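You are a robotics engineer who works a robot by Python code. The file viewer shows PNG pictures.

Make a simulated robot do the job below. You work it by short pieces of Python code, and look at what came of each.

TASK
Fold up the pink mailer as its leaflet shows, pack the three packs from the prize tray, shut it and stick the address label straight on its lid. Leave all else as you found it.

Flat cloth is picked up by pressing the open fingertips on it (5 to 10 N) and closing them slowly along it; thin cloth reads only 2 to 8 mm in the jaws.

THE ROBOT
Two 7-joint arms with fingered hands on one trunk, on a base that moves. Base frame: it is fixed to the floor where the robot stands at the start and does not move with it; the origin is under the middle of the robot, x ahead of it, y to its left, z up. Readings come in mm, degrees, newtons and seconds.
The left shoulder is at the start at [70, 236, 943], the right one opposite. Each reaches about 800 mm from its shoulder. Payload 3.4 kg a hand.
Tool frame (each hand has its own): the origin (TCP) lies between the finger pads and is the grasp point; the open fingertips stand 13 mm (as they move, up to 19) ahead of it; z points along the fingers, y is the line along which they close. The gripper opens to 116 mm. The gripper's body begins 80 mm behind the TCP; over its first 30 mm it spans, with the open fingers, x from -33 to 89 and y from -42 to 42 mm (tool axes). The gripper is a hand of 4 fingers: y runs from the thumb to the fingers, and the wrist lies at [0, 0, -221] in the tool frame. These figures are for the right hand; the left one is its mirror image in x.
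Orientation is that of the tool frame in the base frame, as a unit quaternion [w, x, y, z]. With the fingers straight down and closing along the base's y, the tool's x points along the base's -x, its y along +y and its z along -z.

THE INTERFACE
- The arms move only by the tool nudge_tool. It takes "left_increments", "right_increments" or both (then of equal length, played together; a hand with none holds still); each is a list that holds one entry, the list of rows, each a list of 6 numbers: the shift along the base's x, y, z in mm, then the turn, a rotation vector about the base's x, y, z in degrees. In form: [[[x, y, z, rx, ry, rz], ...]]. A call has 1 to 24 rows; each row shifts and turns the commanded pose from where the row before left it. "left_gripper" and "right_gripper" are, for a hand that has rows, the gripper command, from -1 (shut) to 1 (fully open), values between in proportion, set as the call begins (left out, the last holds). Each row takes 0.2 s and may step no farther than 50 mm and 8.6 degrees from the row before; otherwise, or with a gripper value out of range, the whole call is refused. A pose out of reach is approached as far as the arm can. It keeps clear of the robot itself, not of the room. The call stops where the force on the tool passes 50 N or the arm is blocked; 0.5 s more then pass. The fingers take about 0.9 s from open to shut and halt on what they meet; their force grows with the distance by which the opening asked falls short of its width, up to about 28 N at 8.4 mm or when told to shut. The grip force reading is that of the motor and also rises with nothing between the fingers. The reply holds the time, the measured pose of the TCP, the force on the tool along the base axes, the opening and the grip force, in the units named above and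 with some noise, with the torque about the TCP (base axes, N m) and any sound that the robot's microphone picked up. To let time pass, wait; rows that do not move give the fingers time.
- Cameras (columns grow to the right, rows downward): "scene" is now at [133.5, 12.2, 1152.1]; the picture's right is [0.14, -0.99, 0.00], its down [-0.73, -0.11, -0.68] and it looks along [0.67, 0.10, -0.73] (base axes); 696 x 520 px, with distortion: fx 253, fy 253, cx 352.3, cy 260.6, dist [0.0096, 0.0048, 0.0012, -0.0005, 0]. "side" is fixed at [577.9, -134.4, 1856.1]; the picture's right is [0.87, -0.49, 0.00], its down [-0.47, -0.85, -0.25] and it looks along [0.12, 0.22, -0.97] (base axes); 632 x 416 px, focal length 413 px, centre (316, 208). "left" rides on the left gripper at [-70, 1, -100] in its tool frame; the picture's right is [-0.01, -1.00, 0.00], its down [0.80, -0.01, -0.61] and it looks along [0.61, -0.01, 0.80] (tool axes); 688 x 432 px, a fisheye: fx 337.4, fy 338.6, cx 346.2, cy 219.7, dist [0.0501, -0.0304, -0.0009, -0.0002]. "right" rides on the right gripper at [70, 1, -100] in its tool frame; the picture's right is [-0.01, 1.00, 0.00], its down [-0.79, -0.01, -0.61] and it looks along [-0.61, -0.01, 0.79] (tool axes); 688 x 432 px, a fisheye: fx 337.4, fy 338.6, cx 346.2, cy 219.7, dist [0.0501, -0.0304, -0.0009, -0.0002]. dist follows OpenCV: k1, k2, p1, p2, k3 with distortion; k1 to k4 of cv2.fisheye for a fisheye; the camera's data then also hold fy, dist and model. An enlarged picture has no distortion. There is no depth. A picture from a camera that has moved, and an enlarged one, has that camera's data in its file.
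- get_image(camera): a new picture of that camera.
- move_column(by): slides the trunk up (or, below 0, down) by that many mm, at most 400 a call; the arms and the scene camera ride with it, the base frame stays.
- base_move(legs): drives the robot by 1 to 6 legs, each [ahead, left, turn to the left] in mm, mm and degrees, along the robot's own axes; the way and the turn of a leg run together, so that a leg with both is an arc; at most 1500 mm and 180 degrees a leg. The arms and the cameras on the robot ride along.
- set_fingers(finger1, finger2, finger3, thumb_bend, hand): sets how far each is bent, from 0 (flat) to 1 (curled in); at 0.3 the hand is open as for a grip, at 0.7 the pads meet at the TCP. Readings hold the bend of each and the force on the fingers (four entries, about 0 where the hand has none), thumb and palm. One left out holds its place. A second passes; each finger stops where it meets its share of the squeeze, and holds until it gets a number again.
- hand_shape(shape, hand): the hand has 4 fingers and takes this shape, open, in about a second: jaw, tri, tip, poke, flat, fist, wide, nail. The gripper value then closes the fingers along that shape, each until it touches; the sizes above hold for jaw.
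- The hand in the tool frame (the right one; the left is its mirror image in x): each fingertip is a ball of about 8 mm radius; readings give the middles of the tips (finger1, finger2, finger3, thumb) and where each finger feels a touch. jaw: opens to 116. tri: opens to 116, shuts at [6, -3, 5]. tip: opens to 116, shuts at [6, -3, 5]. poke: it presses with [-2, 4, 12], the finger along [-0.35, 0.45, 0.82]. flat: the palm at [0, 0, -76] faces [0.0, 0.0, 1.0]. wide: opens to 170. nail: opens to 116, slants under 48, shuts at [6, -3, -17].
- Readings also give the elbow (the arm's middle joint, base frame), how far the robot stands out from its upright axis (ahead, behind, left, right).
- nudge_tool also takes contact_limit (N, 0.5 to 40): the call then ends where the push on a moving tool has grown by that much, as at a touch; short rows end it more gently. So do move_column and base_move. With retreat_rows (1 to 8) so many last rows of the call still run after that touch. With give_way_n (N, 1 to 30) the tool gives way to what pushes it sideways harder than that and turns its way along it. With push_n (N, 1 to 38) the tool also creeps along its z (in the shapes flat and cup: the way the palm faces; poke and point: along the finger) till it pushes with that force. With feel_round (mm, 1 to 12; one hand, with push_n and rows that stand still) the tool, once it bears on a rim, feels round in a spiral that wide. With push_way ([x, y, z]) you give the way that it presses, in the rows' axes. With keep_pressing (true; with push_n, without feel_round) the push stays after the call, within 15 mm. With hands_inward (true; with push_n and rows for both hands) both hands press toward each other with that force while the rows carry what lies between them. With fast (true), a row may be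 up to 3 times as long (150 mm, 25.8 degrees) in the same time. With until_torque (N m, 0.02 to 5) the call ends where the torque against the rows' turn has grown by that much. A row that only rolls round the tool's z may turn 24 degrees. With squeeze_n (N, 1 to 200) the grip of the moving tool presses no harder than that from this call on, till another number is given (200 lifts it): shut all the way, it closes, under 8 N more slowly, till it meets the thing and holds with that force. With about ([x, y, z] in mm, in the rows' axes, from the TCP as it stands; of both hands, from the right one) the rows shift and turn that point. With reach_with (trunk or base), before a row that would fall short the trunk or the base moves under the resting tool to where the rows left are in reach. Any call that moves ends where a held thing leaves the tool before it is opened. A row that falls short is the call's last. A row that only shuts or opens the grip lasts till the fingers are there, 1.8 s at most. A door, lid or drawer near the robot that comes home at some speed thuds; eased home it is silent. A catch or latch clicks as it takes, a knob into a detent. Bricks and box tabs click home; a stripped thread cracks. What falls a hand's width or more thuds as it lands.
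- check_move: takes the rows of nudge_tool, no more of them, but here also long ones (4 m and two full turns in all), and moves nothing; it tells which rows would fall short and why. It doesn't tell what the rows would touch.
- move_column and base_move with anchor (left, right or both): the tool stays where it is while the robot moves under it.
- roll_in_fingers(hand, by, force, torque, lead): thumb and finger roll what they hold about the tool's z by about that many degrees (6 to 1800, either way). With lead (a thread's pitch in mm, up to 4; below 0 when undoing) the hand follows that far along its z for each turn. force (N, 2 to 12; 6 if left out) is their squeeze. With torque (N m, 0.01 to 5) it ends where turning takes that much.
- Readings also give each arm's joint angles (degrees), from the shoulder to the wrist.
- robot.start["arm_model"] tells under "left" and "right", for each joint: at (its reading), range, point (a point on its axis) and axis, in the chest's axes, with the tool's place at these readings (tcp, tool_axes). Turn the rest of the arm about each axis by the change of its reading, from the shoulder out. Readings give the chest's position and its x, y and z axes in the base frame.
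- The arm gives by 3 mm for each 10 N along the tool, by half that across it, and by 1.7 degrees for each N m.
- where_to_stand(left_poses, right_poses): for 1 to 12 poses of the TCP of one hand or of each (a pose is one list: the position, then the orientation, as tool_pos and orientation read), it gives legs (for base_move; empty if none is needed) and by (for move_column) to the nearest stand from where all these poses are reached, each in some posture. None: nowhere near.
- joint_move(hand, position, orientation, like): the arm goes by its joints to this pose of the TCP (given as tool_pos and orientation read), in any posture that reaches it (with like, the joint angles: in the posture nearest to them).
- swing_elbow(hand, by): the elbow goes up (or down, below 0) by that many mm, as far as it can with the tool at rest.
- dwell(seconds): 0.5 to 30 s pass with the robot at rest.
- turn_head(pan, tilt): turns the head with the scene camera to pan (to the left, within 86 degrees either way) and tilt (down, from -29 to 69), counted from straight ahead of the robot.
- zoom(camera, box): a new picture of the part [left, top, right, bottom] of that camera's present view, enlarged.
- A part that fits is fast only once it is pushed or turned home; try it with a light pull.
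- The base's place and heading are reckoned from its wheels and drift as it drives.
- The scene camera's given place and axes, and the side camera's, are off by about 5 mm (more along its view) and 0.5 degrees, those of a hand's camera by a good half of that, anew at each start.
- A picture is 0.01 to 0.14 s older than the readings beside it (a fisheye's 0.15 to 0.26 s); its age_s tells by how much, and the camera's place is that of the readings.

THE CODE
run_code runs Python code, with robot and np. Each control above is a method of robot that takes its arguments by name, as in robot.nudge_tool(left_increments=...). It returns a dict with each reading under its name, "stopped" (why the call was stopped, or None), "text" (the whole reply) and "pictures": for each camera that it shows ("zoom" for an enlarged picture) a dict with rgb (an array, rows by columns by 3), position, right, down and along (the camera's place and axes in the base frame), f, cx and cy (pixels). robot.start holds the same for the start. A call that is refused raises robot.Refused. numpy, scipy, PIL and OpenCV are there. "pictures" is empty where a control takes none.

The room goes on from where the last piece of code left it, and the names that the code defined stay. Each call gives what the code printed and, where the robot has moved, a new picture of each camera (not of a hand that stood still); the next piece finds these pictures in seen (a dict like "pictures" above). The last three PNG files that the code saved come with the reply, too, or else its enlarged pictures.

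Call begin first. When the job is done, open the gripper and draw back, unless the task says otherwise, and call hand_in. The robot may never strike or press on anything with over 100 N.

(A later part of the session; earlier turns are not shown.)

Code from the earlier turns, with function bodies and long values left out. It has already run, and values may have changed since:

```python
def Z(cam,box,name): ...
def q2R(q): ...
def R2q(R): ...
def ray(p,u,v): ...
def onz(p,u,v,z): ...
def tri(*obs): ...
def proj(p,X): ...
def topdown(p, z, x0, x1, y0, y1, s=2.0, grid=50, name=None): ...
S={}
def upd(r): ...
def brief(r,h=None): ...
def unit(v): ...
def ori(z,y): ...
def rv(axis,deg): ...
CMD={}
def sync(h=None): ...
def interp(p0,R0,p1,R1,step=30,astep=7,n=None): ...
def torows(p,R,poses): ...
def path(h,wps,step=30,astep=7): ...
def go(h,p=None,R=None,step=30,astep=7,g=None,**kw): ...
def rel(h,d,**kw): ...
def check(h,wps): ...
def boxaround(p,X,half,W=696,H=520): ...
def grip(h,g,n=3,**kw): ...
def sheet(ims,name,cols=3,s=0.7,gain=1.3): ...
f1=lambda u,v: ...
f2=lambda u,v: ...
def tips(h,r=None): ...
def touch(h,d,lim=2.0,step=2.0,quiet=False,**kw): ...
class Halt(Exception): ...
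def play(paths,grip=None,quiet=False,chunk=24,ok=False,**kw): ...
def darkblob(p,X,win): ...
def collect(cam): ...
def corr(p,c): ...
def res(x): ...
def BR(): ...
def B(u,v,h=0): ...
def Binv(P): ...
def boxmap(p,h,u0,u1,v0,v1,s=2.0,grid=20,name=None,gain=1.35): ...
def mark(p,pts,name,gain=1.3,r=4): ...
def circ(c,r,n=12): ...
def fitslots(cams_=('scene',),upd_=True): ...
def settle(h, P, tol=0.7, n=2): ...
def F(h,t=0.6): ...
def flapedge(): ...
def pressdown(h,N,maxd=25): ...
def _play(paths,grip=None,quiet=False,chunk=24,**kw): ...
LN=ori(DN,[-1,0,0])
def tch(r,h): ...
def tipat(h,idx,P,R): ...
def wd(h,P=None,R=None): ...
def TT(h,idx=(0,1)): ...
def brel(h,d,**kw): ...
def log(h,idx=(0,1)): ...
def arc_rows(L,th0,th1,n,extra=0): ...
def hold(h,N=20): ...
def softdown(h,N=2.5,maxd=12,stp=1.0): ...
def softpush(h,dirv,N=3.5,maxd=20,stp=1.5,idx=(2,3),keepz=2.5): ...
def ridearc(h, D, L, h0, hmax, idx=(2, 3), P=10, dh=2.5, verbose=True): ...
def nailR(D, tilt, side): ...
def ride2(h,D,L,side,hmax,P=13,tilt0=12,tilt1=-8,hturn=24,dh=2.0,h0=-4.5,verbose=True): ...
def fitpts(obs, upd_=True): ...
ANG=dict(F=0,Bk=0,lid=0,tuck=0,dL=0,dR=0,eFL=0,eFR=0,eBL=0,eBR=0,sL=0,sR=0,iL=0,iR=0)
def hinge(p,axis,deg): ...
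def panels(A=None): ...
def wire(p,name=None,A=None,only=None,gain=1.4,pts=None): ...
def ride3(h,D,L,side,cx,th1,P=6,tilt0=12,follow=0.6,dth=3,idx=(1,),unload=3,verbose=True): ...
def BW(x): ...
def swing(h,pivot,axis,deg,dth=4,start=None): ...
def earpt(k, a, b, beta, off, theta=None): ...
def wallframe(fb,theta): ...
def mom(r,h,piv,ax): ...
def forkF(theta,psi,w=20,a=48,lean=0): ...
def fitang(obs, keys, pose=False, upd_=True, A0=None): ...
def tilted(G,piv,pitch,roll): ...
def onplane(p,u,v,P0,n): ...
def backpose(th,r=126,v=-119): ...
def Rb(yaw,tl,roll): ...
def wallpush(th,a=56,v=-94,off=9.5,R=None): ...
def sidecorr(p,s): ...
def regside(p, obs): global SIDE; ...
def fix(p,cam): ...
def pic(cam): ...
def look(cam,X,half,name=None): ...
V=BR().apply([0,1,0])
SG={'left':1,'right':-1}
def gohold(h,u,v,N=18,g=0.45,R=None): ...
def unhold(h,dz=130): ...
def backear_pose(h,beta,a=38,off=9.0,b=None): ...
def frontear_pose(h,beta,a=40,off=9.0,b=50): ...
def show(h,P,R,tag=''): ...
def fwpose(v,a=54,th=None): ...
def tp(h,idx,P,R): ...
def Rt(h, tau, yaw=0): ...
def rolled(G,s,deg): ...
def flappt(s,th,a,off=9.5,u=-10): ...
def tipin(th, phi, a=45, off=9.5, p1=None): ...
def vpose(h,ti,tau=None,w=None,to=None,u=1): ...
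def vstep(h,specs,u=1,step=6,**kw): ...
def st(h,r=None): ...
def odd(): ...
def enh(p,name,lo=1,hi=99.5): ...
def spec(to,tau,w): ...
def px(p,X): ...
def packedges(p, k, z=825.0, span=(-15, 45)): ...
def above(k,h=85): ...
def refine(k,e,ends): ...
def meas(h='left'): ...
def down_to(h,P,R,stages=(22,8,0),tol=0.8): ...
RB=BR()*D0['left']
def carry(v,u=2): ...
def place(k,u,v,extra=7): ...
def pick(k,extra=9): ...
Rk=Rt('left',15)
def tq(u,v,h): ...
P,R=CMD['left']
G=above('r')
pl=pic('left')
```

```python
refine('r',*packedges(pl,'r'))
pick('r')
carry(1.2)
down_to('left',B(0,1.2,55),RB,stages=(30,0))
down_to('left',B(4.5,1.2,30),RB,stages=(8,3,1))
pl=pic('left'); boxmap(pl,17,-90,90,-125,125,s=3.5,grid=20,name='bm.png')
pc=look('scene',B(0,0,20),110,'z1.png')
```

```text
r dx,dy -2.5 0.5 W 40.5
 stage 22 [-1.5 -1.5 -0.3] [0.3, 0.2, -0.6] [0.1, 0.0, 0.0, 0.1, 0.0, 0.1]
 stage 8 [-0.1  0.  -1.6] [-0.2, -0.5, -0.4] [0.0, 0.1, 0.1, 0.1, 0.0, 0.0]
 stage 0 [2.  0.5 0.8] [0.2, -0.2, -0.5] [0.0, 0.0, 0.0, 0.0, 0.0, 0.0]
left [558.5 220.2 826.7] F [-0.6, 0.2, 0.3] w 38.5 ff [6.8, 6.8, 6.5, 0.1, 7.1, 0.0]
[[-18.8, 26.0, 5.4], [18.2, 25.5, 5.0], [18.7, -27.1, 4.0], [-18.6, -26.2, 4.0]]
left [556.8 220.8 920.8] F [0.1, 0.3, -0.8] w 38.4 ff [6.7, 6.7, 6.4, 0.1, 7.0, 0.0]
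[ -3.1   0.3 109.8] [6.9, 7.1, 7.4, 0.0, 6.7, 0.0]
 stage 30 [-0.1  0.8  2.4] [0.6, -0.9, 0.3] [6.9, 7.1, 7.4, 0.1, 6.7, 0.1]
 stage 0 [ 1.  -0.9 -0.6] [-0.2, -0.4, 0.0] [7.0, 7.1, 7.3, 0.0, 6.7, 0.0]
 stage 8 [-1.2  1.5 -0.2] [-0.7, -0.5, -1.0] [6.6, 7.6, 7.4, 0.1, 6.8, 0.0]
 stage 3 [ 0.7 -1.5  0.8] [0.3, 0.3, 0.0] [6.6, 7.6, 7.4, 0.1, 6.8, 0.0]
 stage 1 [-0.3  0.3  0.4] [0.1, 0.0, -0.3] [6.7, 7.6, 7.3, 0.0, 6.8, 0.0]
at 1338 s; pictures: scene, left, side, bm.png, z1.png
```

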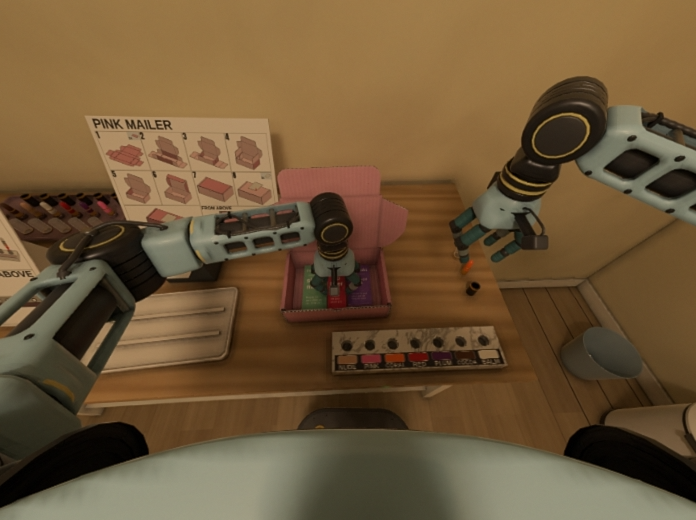

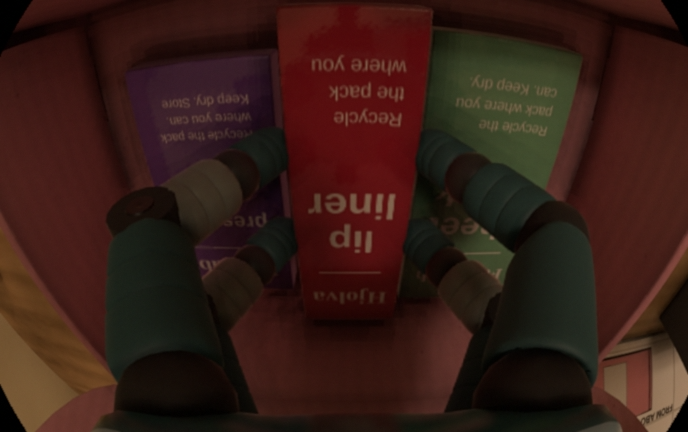

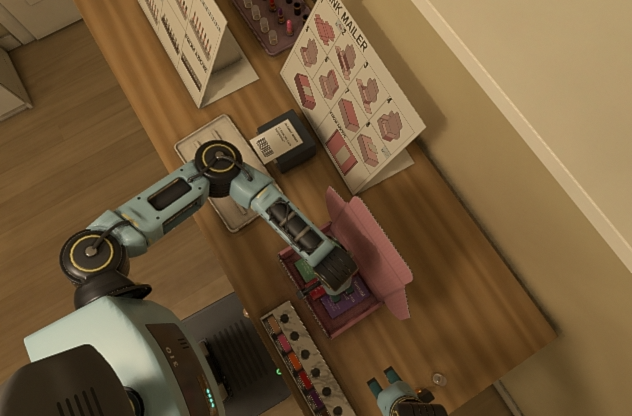

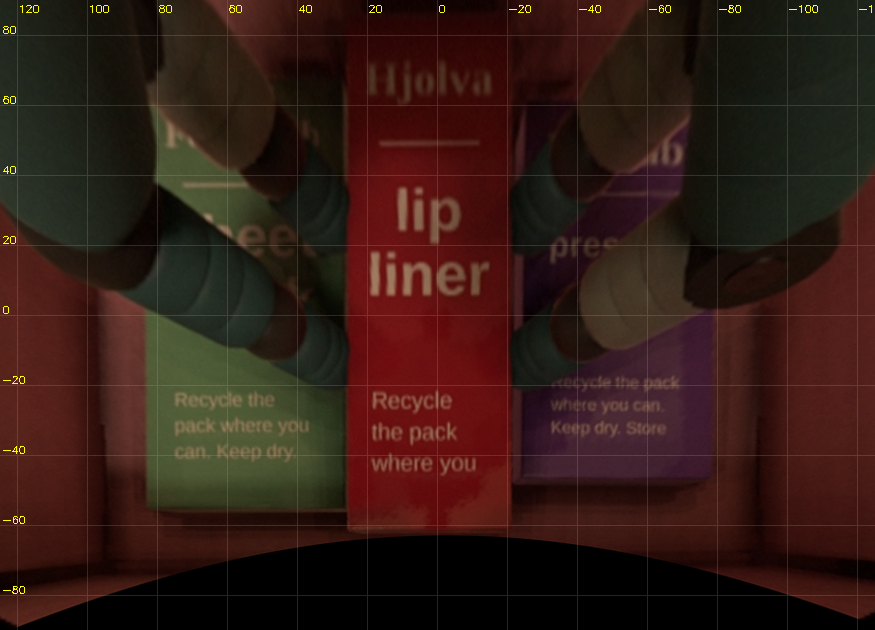

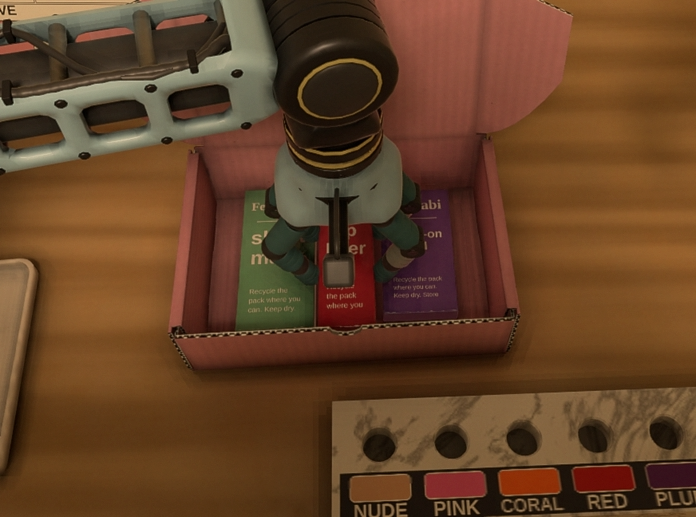

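```python
down_to('left',B(6,0.5,29),RB,stages=(1,0))
grip('left',47/58-1,n=4,squeeze_n=200,quiet=True,ok=True); F('left'); print(odd())
P,R=CMD['left']
r=play({'left':path('left',[(P+[0,0,25],R),(B(-15,0,105),RB)],step=12)},quiet=True); grip('left',0.8,n=3,quiet=True); upd(robot.dwell(seconds=0.5))
pl=pic('left'); boxmap(pl,17,-90,90,-125,125,s=3.5,grid=20,name='bm.png')
r=play({'left':path('left',[(B(-60,100,170),RB),(B(-70,260,200),RB)],step=25)},quiet=True)
pc=look('scene',B(30,0,100),200,'z1.png')
pz=look('scene',[830,250,900],150,'z2.png')
```

```text
stage 1 [0.8 0.7 1.2] [-1.2, 1.4, 2.7] [6.7, 9.6, 7.5, 0.0, 8.1, 0.1]
 stage 0 [0.7 0.3 2.1] [0.1, 2.0, 6.2] [7.3, 11.0, 8.2, 0.1, 9.3, 0.0]
  contact
left [645.8 -75.2 831.5] F [0.1, -0.2, -0.4] w 46.5 ff [0.1, 0.0, 0.2, 0.1, 0.1, 0.0]
[]
at 1350 s; pictures: scene, left, side, bm.png, z1.png, z2.png
```

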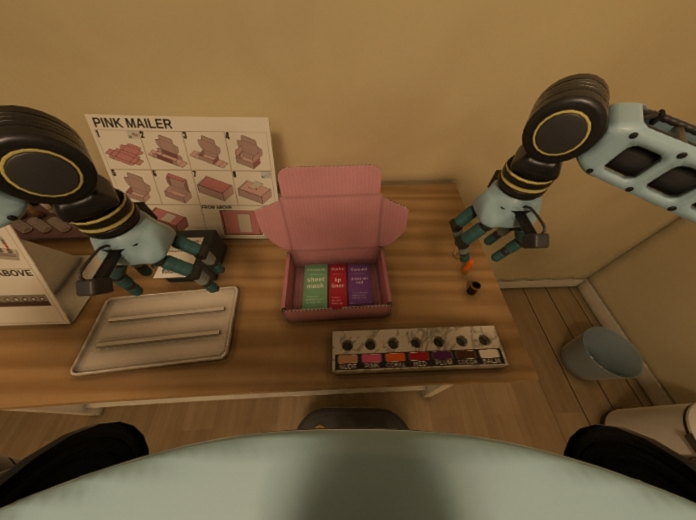

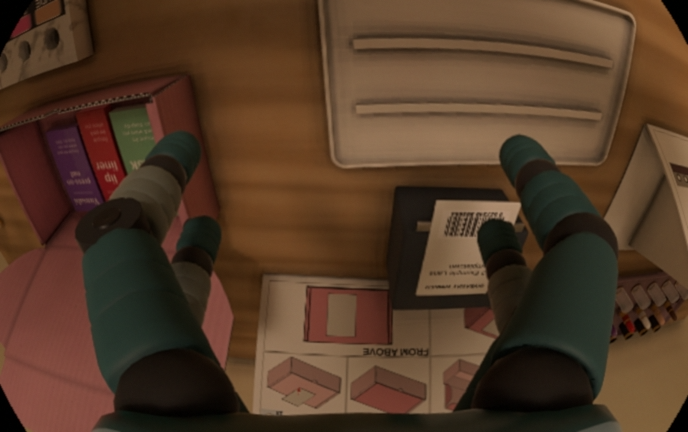

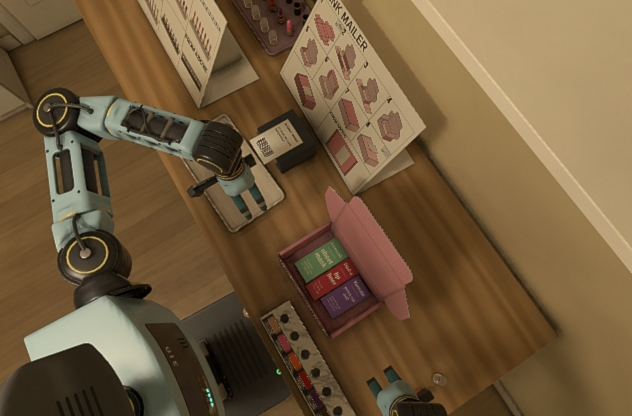

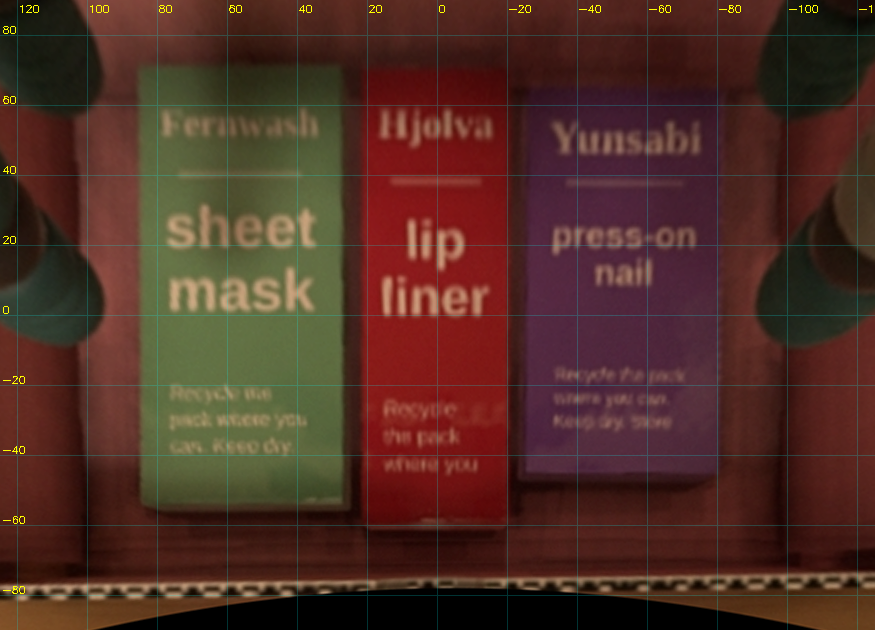

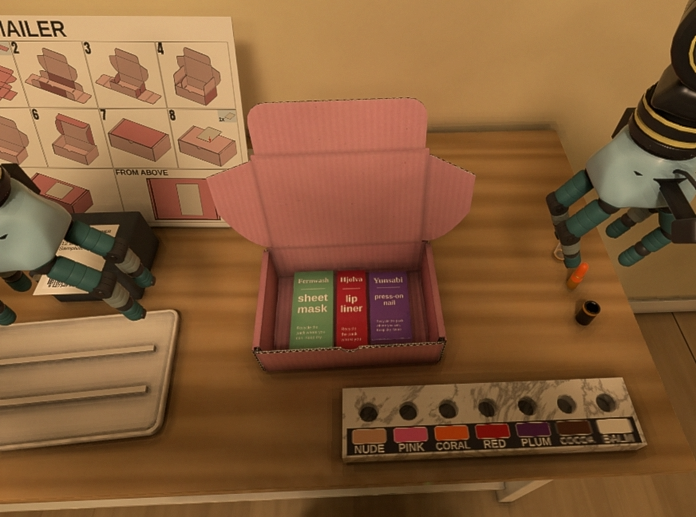

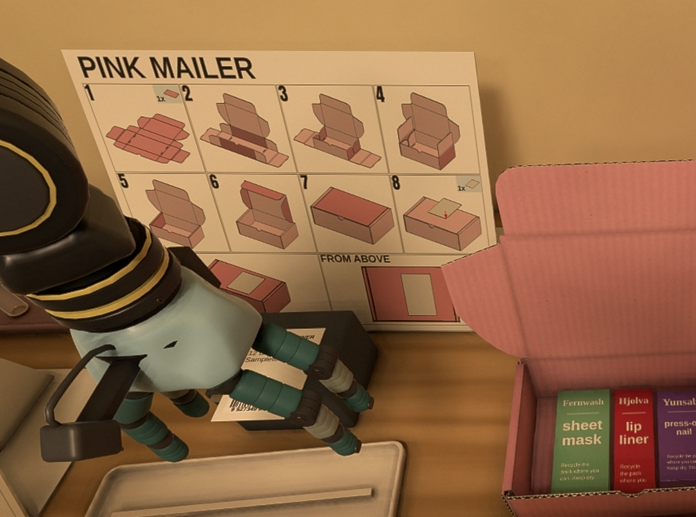

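```python
LAM=13.2
def LF(lam=None):
    lam=LAM if lam is None else lam
    return BR()*rv([0,1,0],lam)      # lid frame: x = outward (back) normal, y = v, z = along lid
def Lp(f,v,l,lam=None):              # f in front of lid plane, l along lid from hinge
    return B(74.2,0,69)+LF(lam).apply([-f,v,l])
def Rside(h,tau=75,cam='down',yaw=0,lam=None):
    Rb=LN if cam=='down' else rv([0,0,1],180)*LN
    if h=='left': Rb=LN if cam=='down' else rv([0,0,1],180)*LN
    return LF(lam)*rv([0,0,1],yaw)*rv([1,0,0],-SG[h]*tau)*Rb
for cam in ('down','up'):
    R=Rside('right',78,cam); P=Lp(0,-97,88)
    show('right',P,R,cam)
    z=R.apply([0,0,1])
    check('right',[(B(20,-300,230),Rt('right',40)),(P-z*100,R),(P,R)])
def tuckpt(beta,a=50,v=-68,off=9.5,lam=None):
    b=np.radians(beta)
    return Lp(a*np.sin(b)-off*np.cos(b),v,144.5+a*np.cos(b)+off*np.sin(b),lam)
RT=BR()*rv([0,1,0],-15)*LN
def tuckpose(beta,R=RT,w=84,**k):
    return (tuckpt(beta,**k)-R.apply([0,-(w/2+8),5]),R)
for b in (-15,0,45,90,130): show('left',*tuckpose(b),b)
check('left',[(B(-20,60,300),RT),(tuckpose(-15)[0]+[0,0,40],RT)]+[tuckpose(b) for b in (-15,0,45,90,130)])
pc=look('scene',B(30,0,130),200); wire(pc,'z1w.png',only=['lid','tuck','dL','dR','Bk','F','base'])
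ps=look('side',B(30,0,130),200); wire(ps,'z2w.png',only=['lid','tuck','dL','dR','Bk','F','base'])
```

```text
down B [ 94.3 -97.  154.7] z [-0.1  1.  -0.2] y [-1.  -0.   0.2] x [-0.2 -0.2 -0.9] wd 500.0
right every row is in reach
right fingertips at the last pose, as now bent (base frame): [[704.0, -169.0, 934.0], [714.0, -162.0, 970.0], [766.0, -159.0, 957.0], [759.0, -168.0, 921.0]]
up B [ 94.3 -97.  154.7] z [-0.1  1.  -0.2] y [ 1.   0.  -0.2] x [0.2 0.2 0.9] wd 500.0
right every row is in reach
right fingertips at the last pose, as now bent (base frame): [[767.0, -159.0, 957.0], [758.0, -168.0, 921.0], [705.0, -169.0, 933.0], [713.0, -162.0, 970.0]]
-15 B [ 89.6 -68.  241.1] z [ 0.3  0.  -1. ] y [-1.  -0.  -0.3] x [ 0. -1.  0.] wd 478.0
0 B [ 78.3 -68.  248.1] z [ 0.3  0.  -1. ] y [-1.  -0.  -0.3] x [ 0. -1.  0.] wd 470.0
45 B [ 39.3 -68.  249.1] z [ 0.3  0.  -1. ] y [-1.  -0.  -0.3] x [ 0. -1.  0.] wd 441.0
90 B [ 11.1 -68.  222.2] z [ 0.3  0.  -1. ] y [-1.  -0.  -0.3] x [ 0. -1.  0.] wd 416.0
130 B [  8.7 -68.  187.5] z [ 0.3  0.  -1. ] y [-1.  -0.  -0.3] x [ 0. -1.  0.] wd 409.0
left every row is in reach
left fingertips at the last pose, as now bent (base frame): [[596.0, -126.0, 964.0], [597.0, -164.0, 963.0], [713.0, -159.0, 995.0], [711.0, -121.0, 995.0]]
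at 1350 s; pictures: scene, side, z1w.png, z2w.png
```

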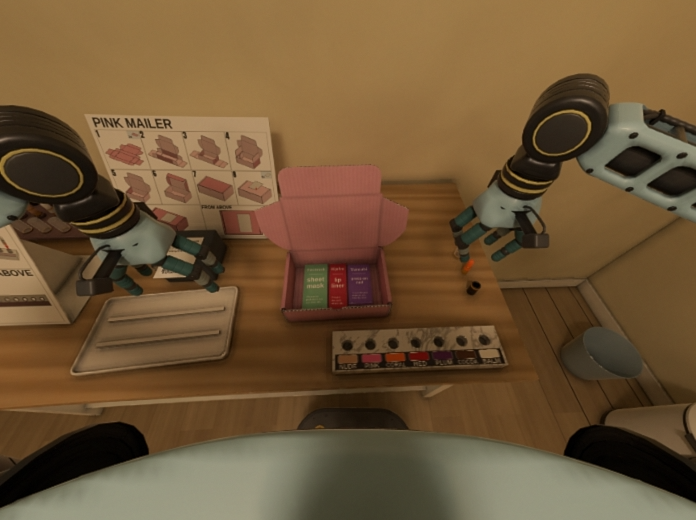

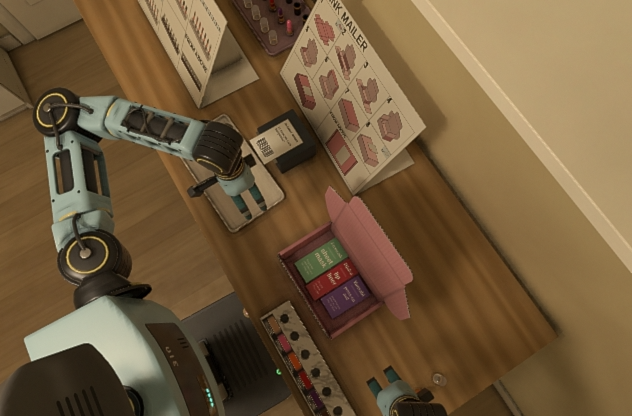

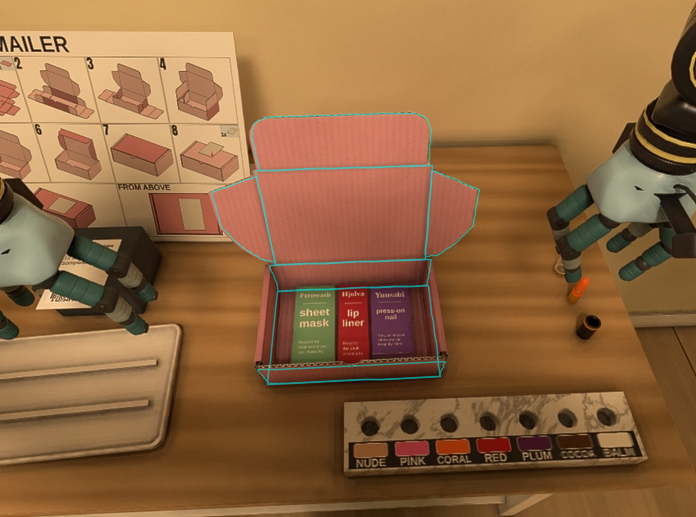

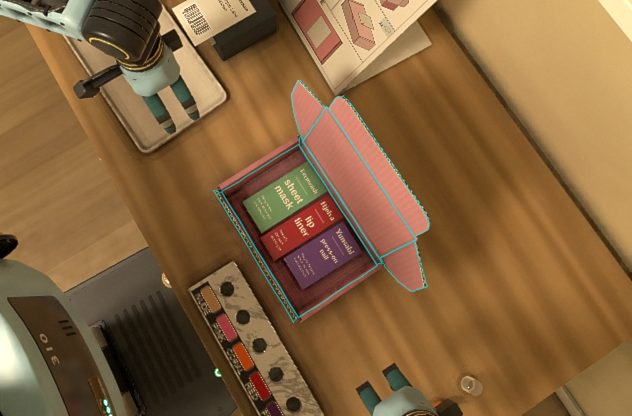

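```python
RS=Rside('right',78,'up'); PS=Lp(0,-96,86); z=RS.apply([0,0,1])
grip('right',56/58-1,n=2,quiet=True)
r=play({'right':path('right',[(B(20,-300,230),Rt('right',40)),(PS-z*105+LF().apply([-5,0,0]),RS)],step=22,astep=7)},quiet=True); upd(robot.dwell(seconds=0.5))
print(np.round(Binv(meas('right')),1),S['right_joint angles'])
pr=pic('right'); wire(pr,'rw.png',only=['lid','tuck','dL','dR','Bk','F','base'])
```

```text
[  92.6 -200.7  168. ] [53.9, 46.5, -57.9, 66.1, 145.7, -80.8, 9.6]
at 1357 s; pictures: scene, right, side, rw.png
```

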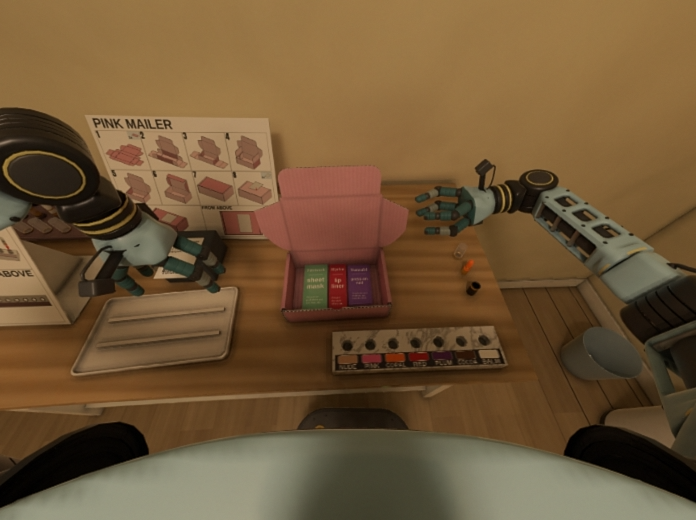

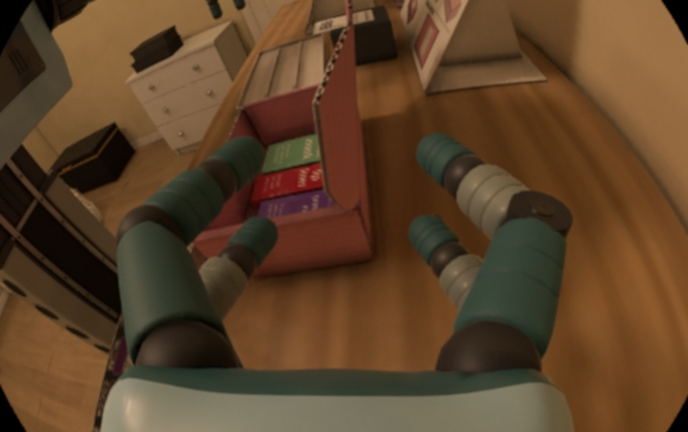

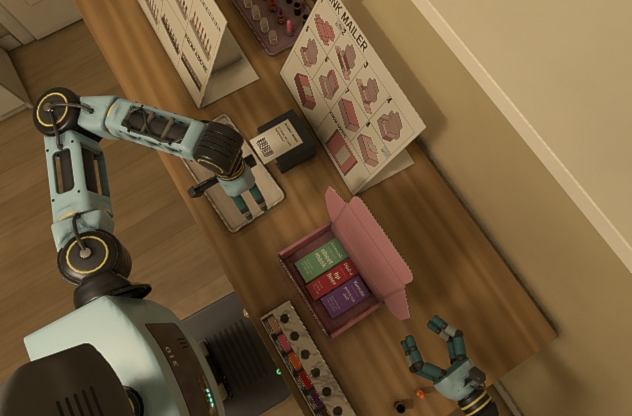

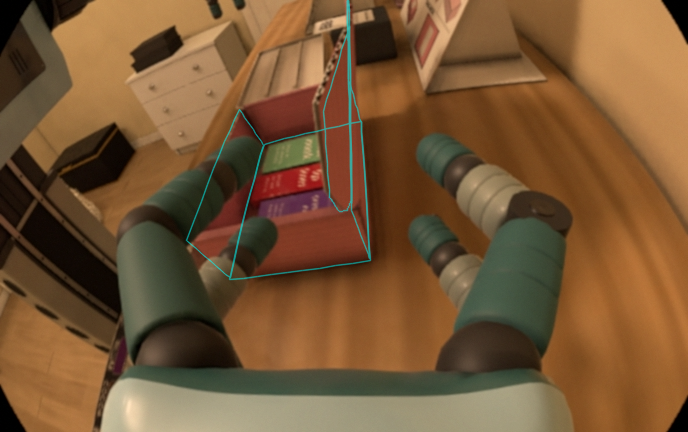

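```python
PS=Lp(0,-98,86)
off=CMD['right'][0]-meas('right')
r=play({'right':path('right',[(PS-z*25+off+LF().apply([-2,0,0]),RS)],step=12)},quiet=True); upd(robot.dwell(seconds=0.5))
off=CMD['right'][0]-meas('right')
r=play({'right':path('right',[(PS+off,RS)],step=8)},quiet=True); settle('right',PS); F('right')
grip('right',-1,n=6,squeeze_n=200,quiet=True); F('right'); print(S['right_fingertips'])
grip('left',84/58-1,n=2,quiet=True)
T0=tuckpose(-16)
r=play({'left':path('left',[(B(-50,160,290),BR()*rv([0,0,1],45)*LN),(B(20,0,310),RT),(T0[0]+[0,0,50],RT)],step=25)},quiet=True); upd(robot.dwell(seconds=0.5))
print(np.round(Binv(meas('left')),1),np.round(Binv(T0[0]),1)); F('right')
pl=pic('left'); wire(pl,'lw.png',only=['lid','tuck','dL','dR'])
```

```text
right [ 738.5 -169.4  952.1] F [-0.3, -0.8, 0.2] w 55.6 ff [0.0, 0.0, 0.0, 0.0, 0.1, 0.0]
right [ 738.5 -169.2  951.9] F [-0.3, 0.6, 0.3] w 2.0 ff [26.2, 22.0, 21.9, 0.0, 26.3, 0.1]
[[19.4, 7.8, 3.4], [-19.0, 9.6, 1.9], [-18.7, -2.7, 1.8], [19.5, -4.6, 2.8]]
[ 90.9 -68.9 288.4] [ 90.3 -68.  240.6]
right [ 739.  -170.6  953. ] F [0.2, -0.7, 0.2] w 1.9 ff [27.2, 22.3, 21.9, 0.0, 27.0, 0.1]
at 1375 s; pictures: scene, right, left, side, lw.png
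```

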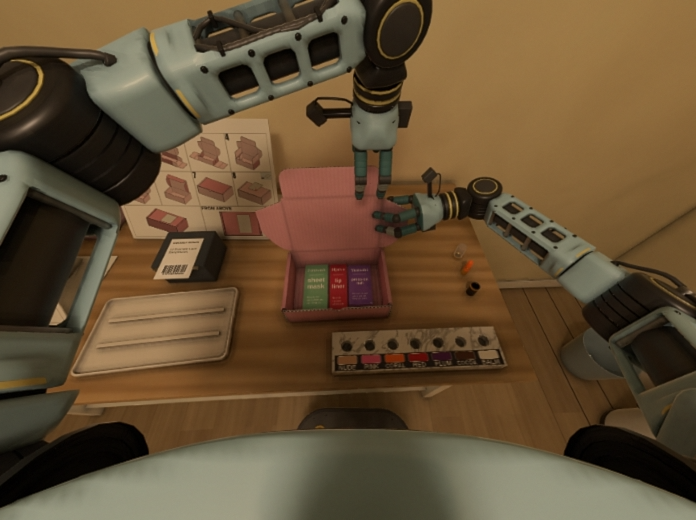

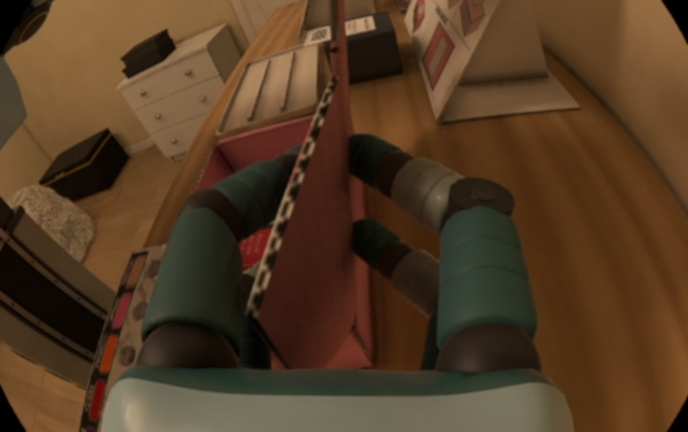

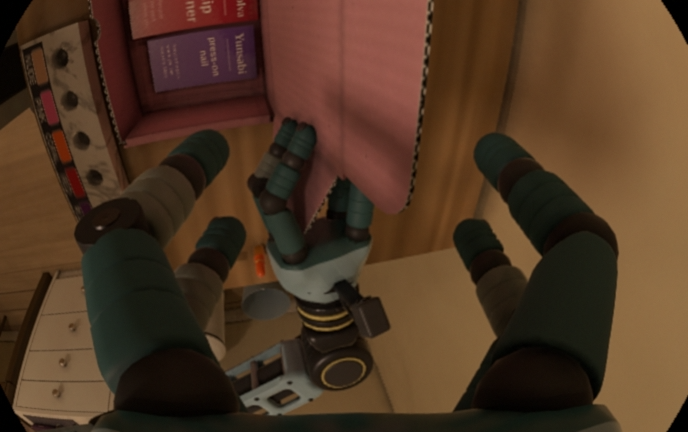

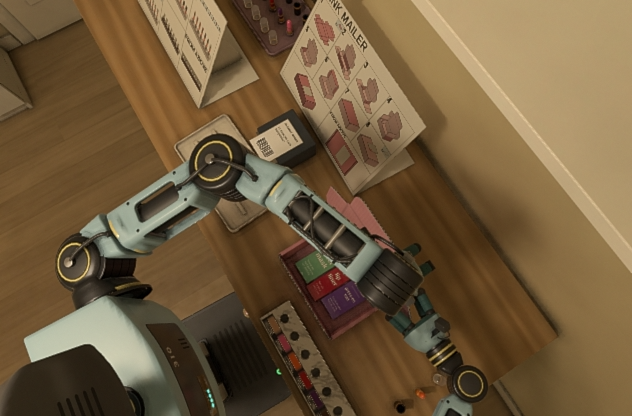

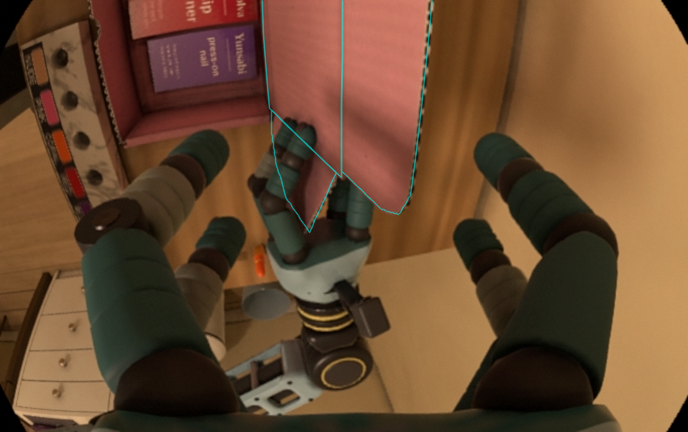

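```python
def tsweep(bs,v=-70,a=50):
    off=CMD['left'][0]-meas('left')
    r=play({'left':path('left',[(tuckpose(b,v=v,a=a)[0]+off*[0.6,0.6,0.8],RT) for b in bs],step=8)},quiet=True,ok=True); upd(robot.dwell(seconds=0.5))
    T=np.mean(tips('left')[2:],0); q=LF().inv().apply(T-Lp(0,0,144.5))
    ang=np.degrees(np.arctan2(-q[0],q[2])+np.arcsin(9.5/np.hypot(q[0],q[2])))
    print(bs[-1],'ang %.0f r %.0f'%(ang,np.hypot(q[0],q[2])),'FL',S['left_ft_force'],S['left_finger forces'][:5],'FR',S['right_ft_force'],S['right_torque'],[x[1] for x in S['right_fingertips']],r['stopped'] or '')
r=play({'left':path('left',[T0],step=12)},quiet=True)
tsweep([-8,0,8,16]); tsweep([24,32,40,48]); tsweep([56,64,72]); tsweep([80,88,96])
pc=look('scene',Lp(0,-40,130),150,'z1.png')
```

```text
16 ang 15 r 53 FL [3.7, -0.8, 1.4] [0.1, 0.0, 0.9, 0.0, 1.8] FR [-3.2, 0.7, 0.6] [0.05, -0.27, 0.07] [6.5, 9.6, -3.5, -5.0] 
48 ang 46 r 49 FL [5.4, 2.4, 3.0] [0.1, 0.0, 2.8, 0.1, 3.3] FR [-6.9, -1.4, 2.5] [0.05, -0.3, 0.08] [6.4, 9.6, -4.1, -6.8] 
72 ang 72 r 51 FL [4.8, 0.4, 2.1] [0.1, 0.0, 2.8, 0.0, 2.5] FR [-6.5, -1.1, 2.2] [0.03, -0.36, 0.15] [4.8, 9.6, -4.1, -7.1] 
96 ang 94 r 52 FL [3.2, 0.1, 3.1] [0.0, 0.1, 2.3, 0.0, 1.8] FR [-3.2, -0.1, 1.6] [-0.02, -0.22, 0.14] [4.8, 9.6, -4.1, -7.3]
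at 1386 s; pictures: scene, left, side, z1.png
```

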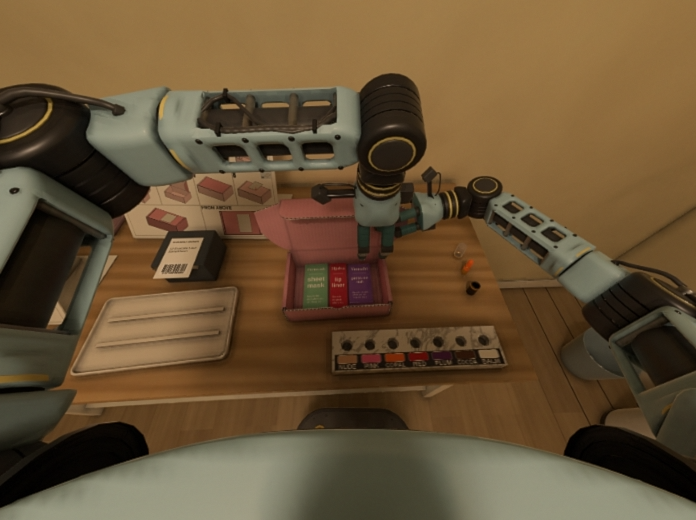

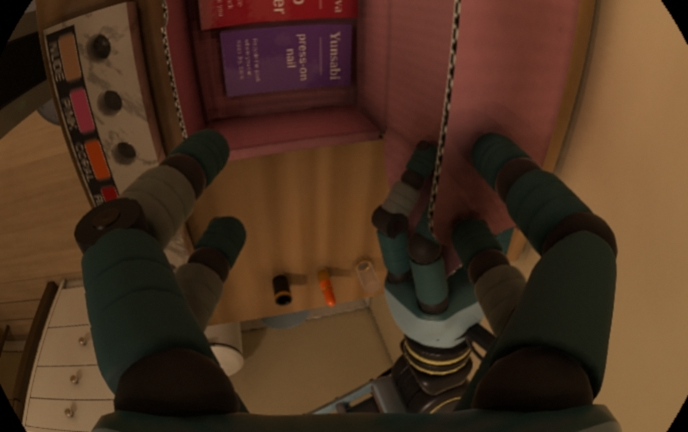

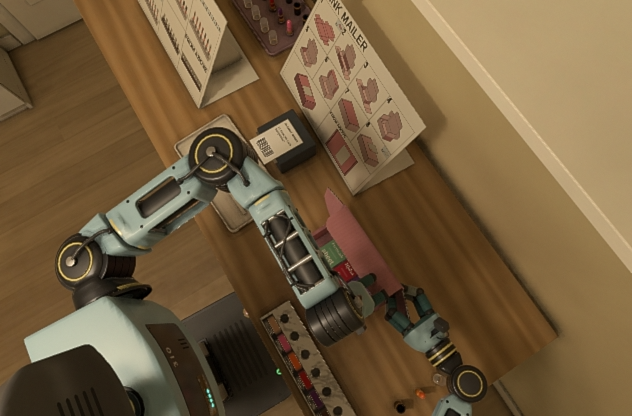

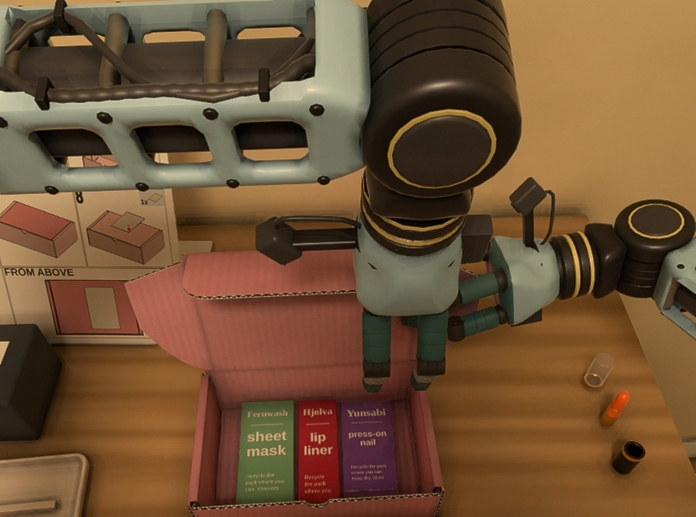

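```python
tsweep([86,76,66,56,48])
P,R=CMD['left']
r=play({'left':path('left',[(P+[10,0,45],R),(B(-20,120,320),RT)],step=20)},quiet=True); upd(robot.dwell(seconds=0.5))
ANG['dR']=16; ANG['tuck']=62
pc=look('scene',Lp(0,0,110),170); wire(pc,'z1w.png',only=['lid','tuck','dL','dR','Bk','F','base'])
ps=look('side',Lp(0,0,110),170); wire(ps,'z2w.png',only=['lid','tuck','dL','dR','Bk','F','base'])
```

```text
48 ang 50 r 50 FL [0.8, 0.3, -0.5] [0.0, 0.0, 0.0, 0.1, 0.1] FR [-0.1, 1.3, 2.4] [-0.05, -0.06, 0.08] [6.0, 9.6, -4.1, -6.1]
at 1392 s; pictures: scene, left, side, z1w.png, z2w.png
```

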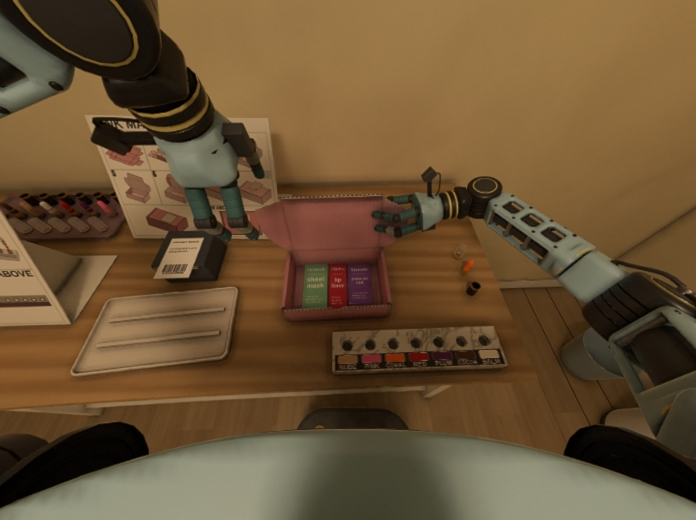

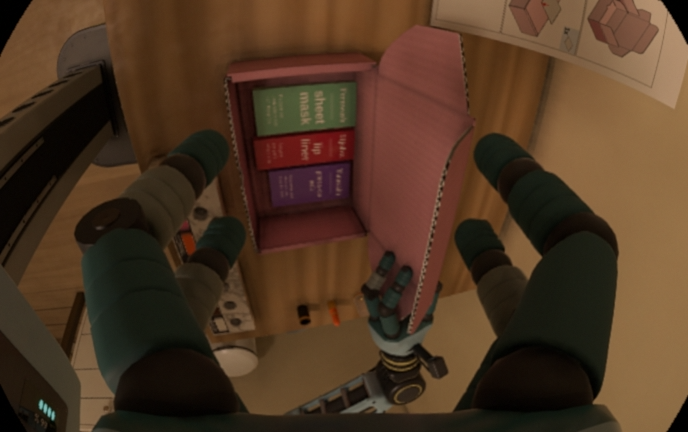

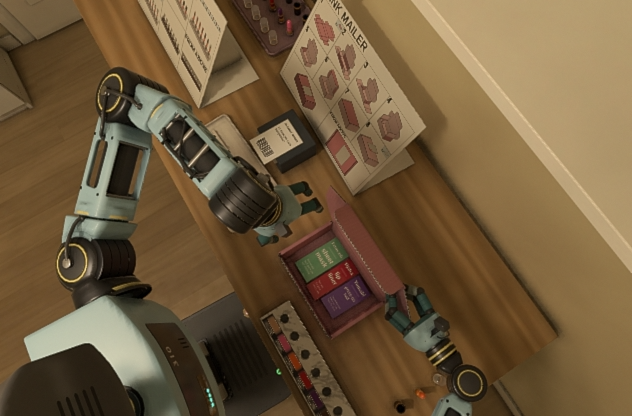

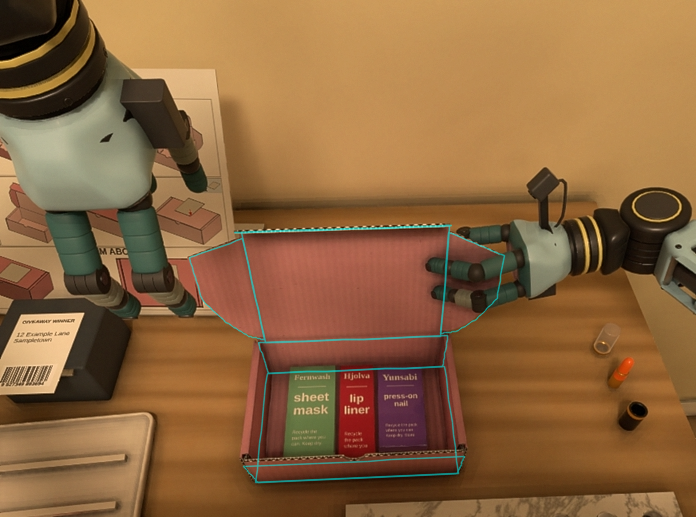

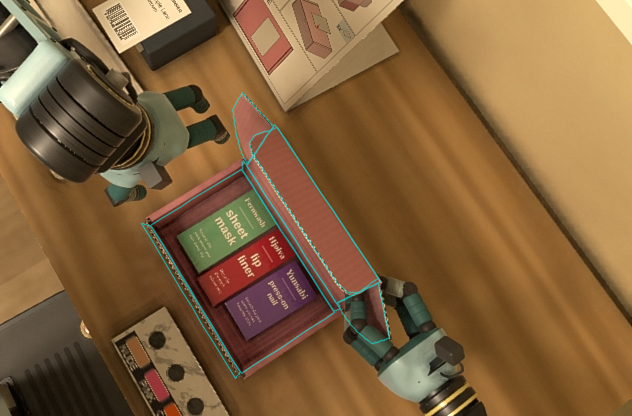

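```python
HING=B(74.2,0,69)
def mean_ft(h,n=6):
    Fs=[];Ms=[]
    for i in range(n):
        upd(robot.dwell(seconds=0.5)); Fs.append(S[h+'_ft_force']); Ms.append(S[h+'_torque'])
    return np.mean(Fs,0),np.mean(Ms,0)
def hm(h,n=3):
    f,m=mean_ft(h,n); rr=(meas(h)-HING)/1000
    return np.round(BR().inv().apply(f),1),round(float(np.dot(m+np.cross(rr,f),V)),2)
print(hm('right'))
G0=CMD['right']; el=LF().apply([0,0,1])
G0=(G0[0]-el*2.0,G0[1])
r=play({'right':[G0]*2},quiet=True); print(hm('right'))
def lidrot(G,d):
    q=rv(V,-d); return (HING+q.apply(G[0]-HING),q*G[1])
for ds in ([3,6,9],[12,15,18],[21,24,27]):
    r=play({'right':path('right',[lidrot(G0,d) for d in ds],step=6,astep=3)},quiet=True); print(ds[-1],hm('right'),[x[1] for x in S['right_fingertips']])
ps=look('side',Lp(0,0,60),170); wire(ps,'z2w.png',A=dict(ANG,lid=-14+27),only=['lid','tuck','dL','dR','Bk','F','base'])
```

```text
(array([ 0.2, -0.2,  0.8]), -0.01)
(array([ 1.6, -0.2,  4. ]), -0.02)
9 (array([ 1.6, -0.1,  4. ]), 0.11) [6.4, 8.7, -4.1, -6.3]
18 (array([ 0.7, -0.4,  0.6]), 0.08) [6.4, 8.7, -4.1, -6.2]
27 (array([ 0.1, -0.4,  2.2]), 0.13) [6.9, 8.7, -4.1, -5.2]
at 1405 s; pictures: scene, right, side, z2w.png
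```

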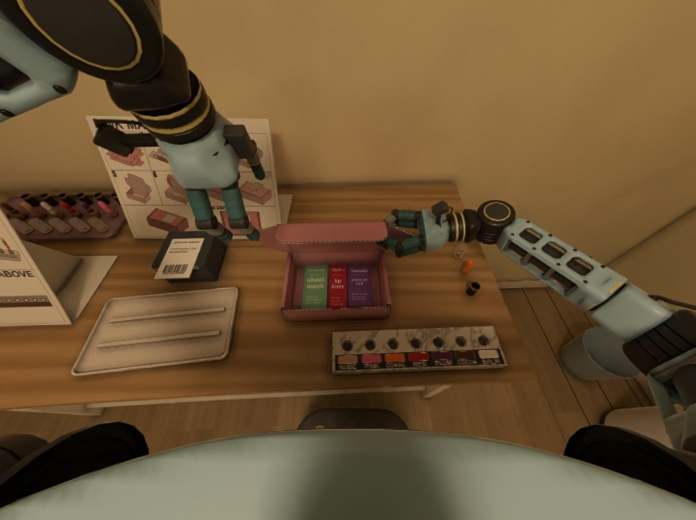

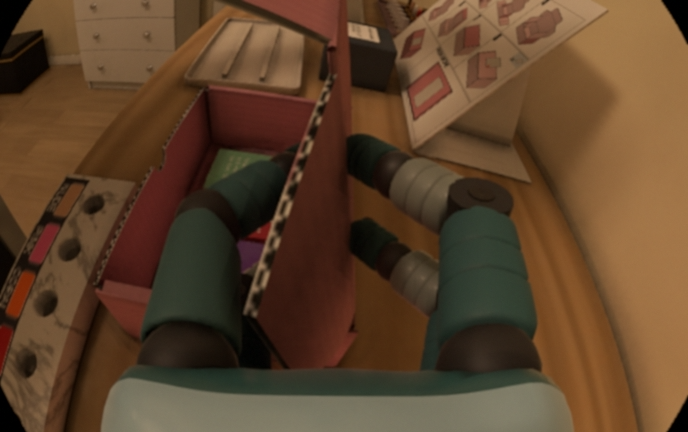

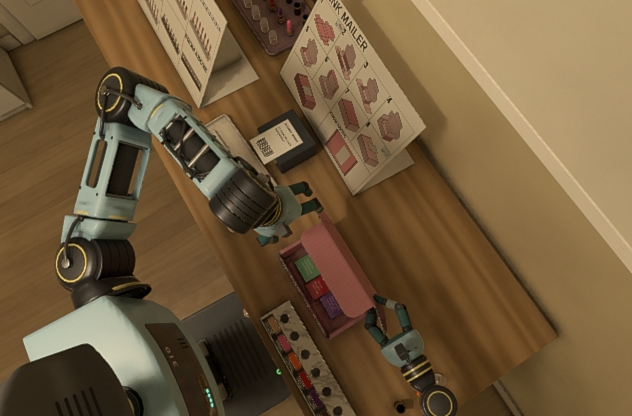

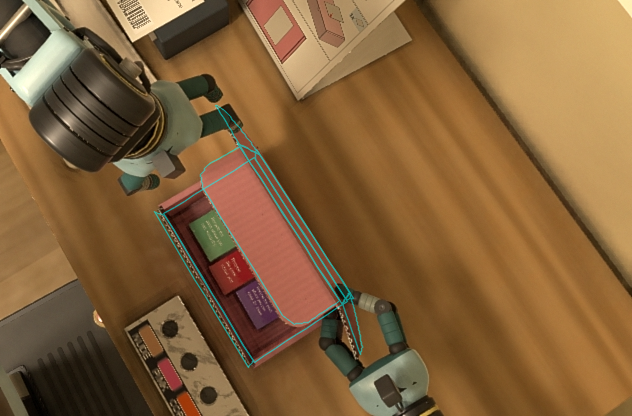

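```python
r=play({'left':path('left',[(B(-40,200,330),RT)],step=25)},quiet=True)
for ds in ([30,33,36],[39,42,45],[48,51,53]):
    r=play({'right':path('right',[lidrot(G0,d) for d in ds],step=6,astep=3)},quiet=True); print(ds[-1],hm('right',4),[x[1] for x in S['right_fingertips']])
ps=look('side',Lp(0,0,40),170); wire(ps,'z2w.png',A=dict(ANG,lid=-14+53),only=['lid','tuck','dL','dR','Bk','F','base'])
for ds in ([49,45],[41,37],[33,29]):
    r=play({'right':path('right',[lidrot(G0,d) for d in ds],step=6,astep=3)},quiet=True); print(ds[-1],hm('right',4),[x[1] for x in S['right_fingertips']])
```

```text
36 (array([-0.2, -0.3,  1.3]), 0.2) [6.9, 8.7, -4.1, -4.9]
45 (array([0.9, 0.1, 2.3]), 0.33) [6.9, 8.7, -4.1, -5.5]
53 (array([1.2, 0.1, 4. ]), 0.32) [6.9, 8.7, -4.1, -5.0]
45 (array([ 0.2, -0.3,  0.3]), 0.1) [6.9, 8.7, -4.1, -5.4]
37 (array([-0.1, -0.3,  0. ]), 0.07) [6.9, 8.7, -4.1, -5.4]
29 (array([-0.2, -0.4,  0.1]), -0.03) [6.9, 8.7, -4.1, -5.7]
at 1428 s; pictures: scene, right, left, side, z2w.png
```

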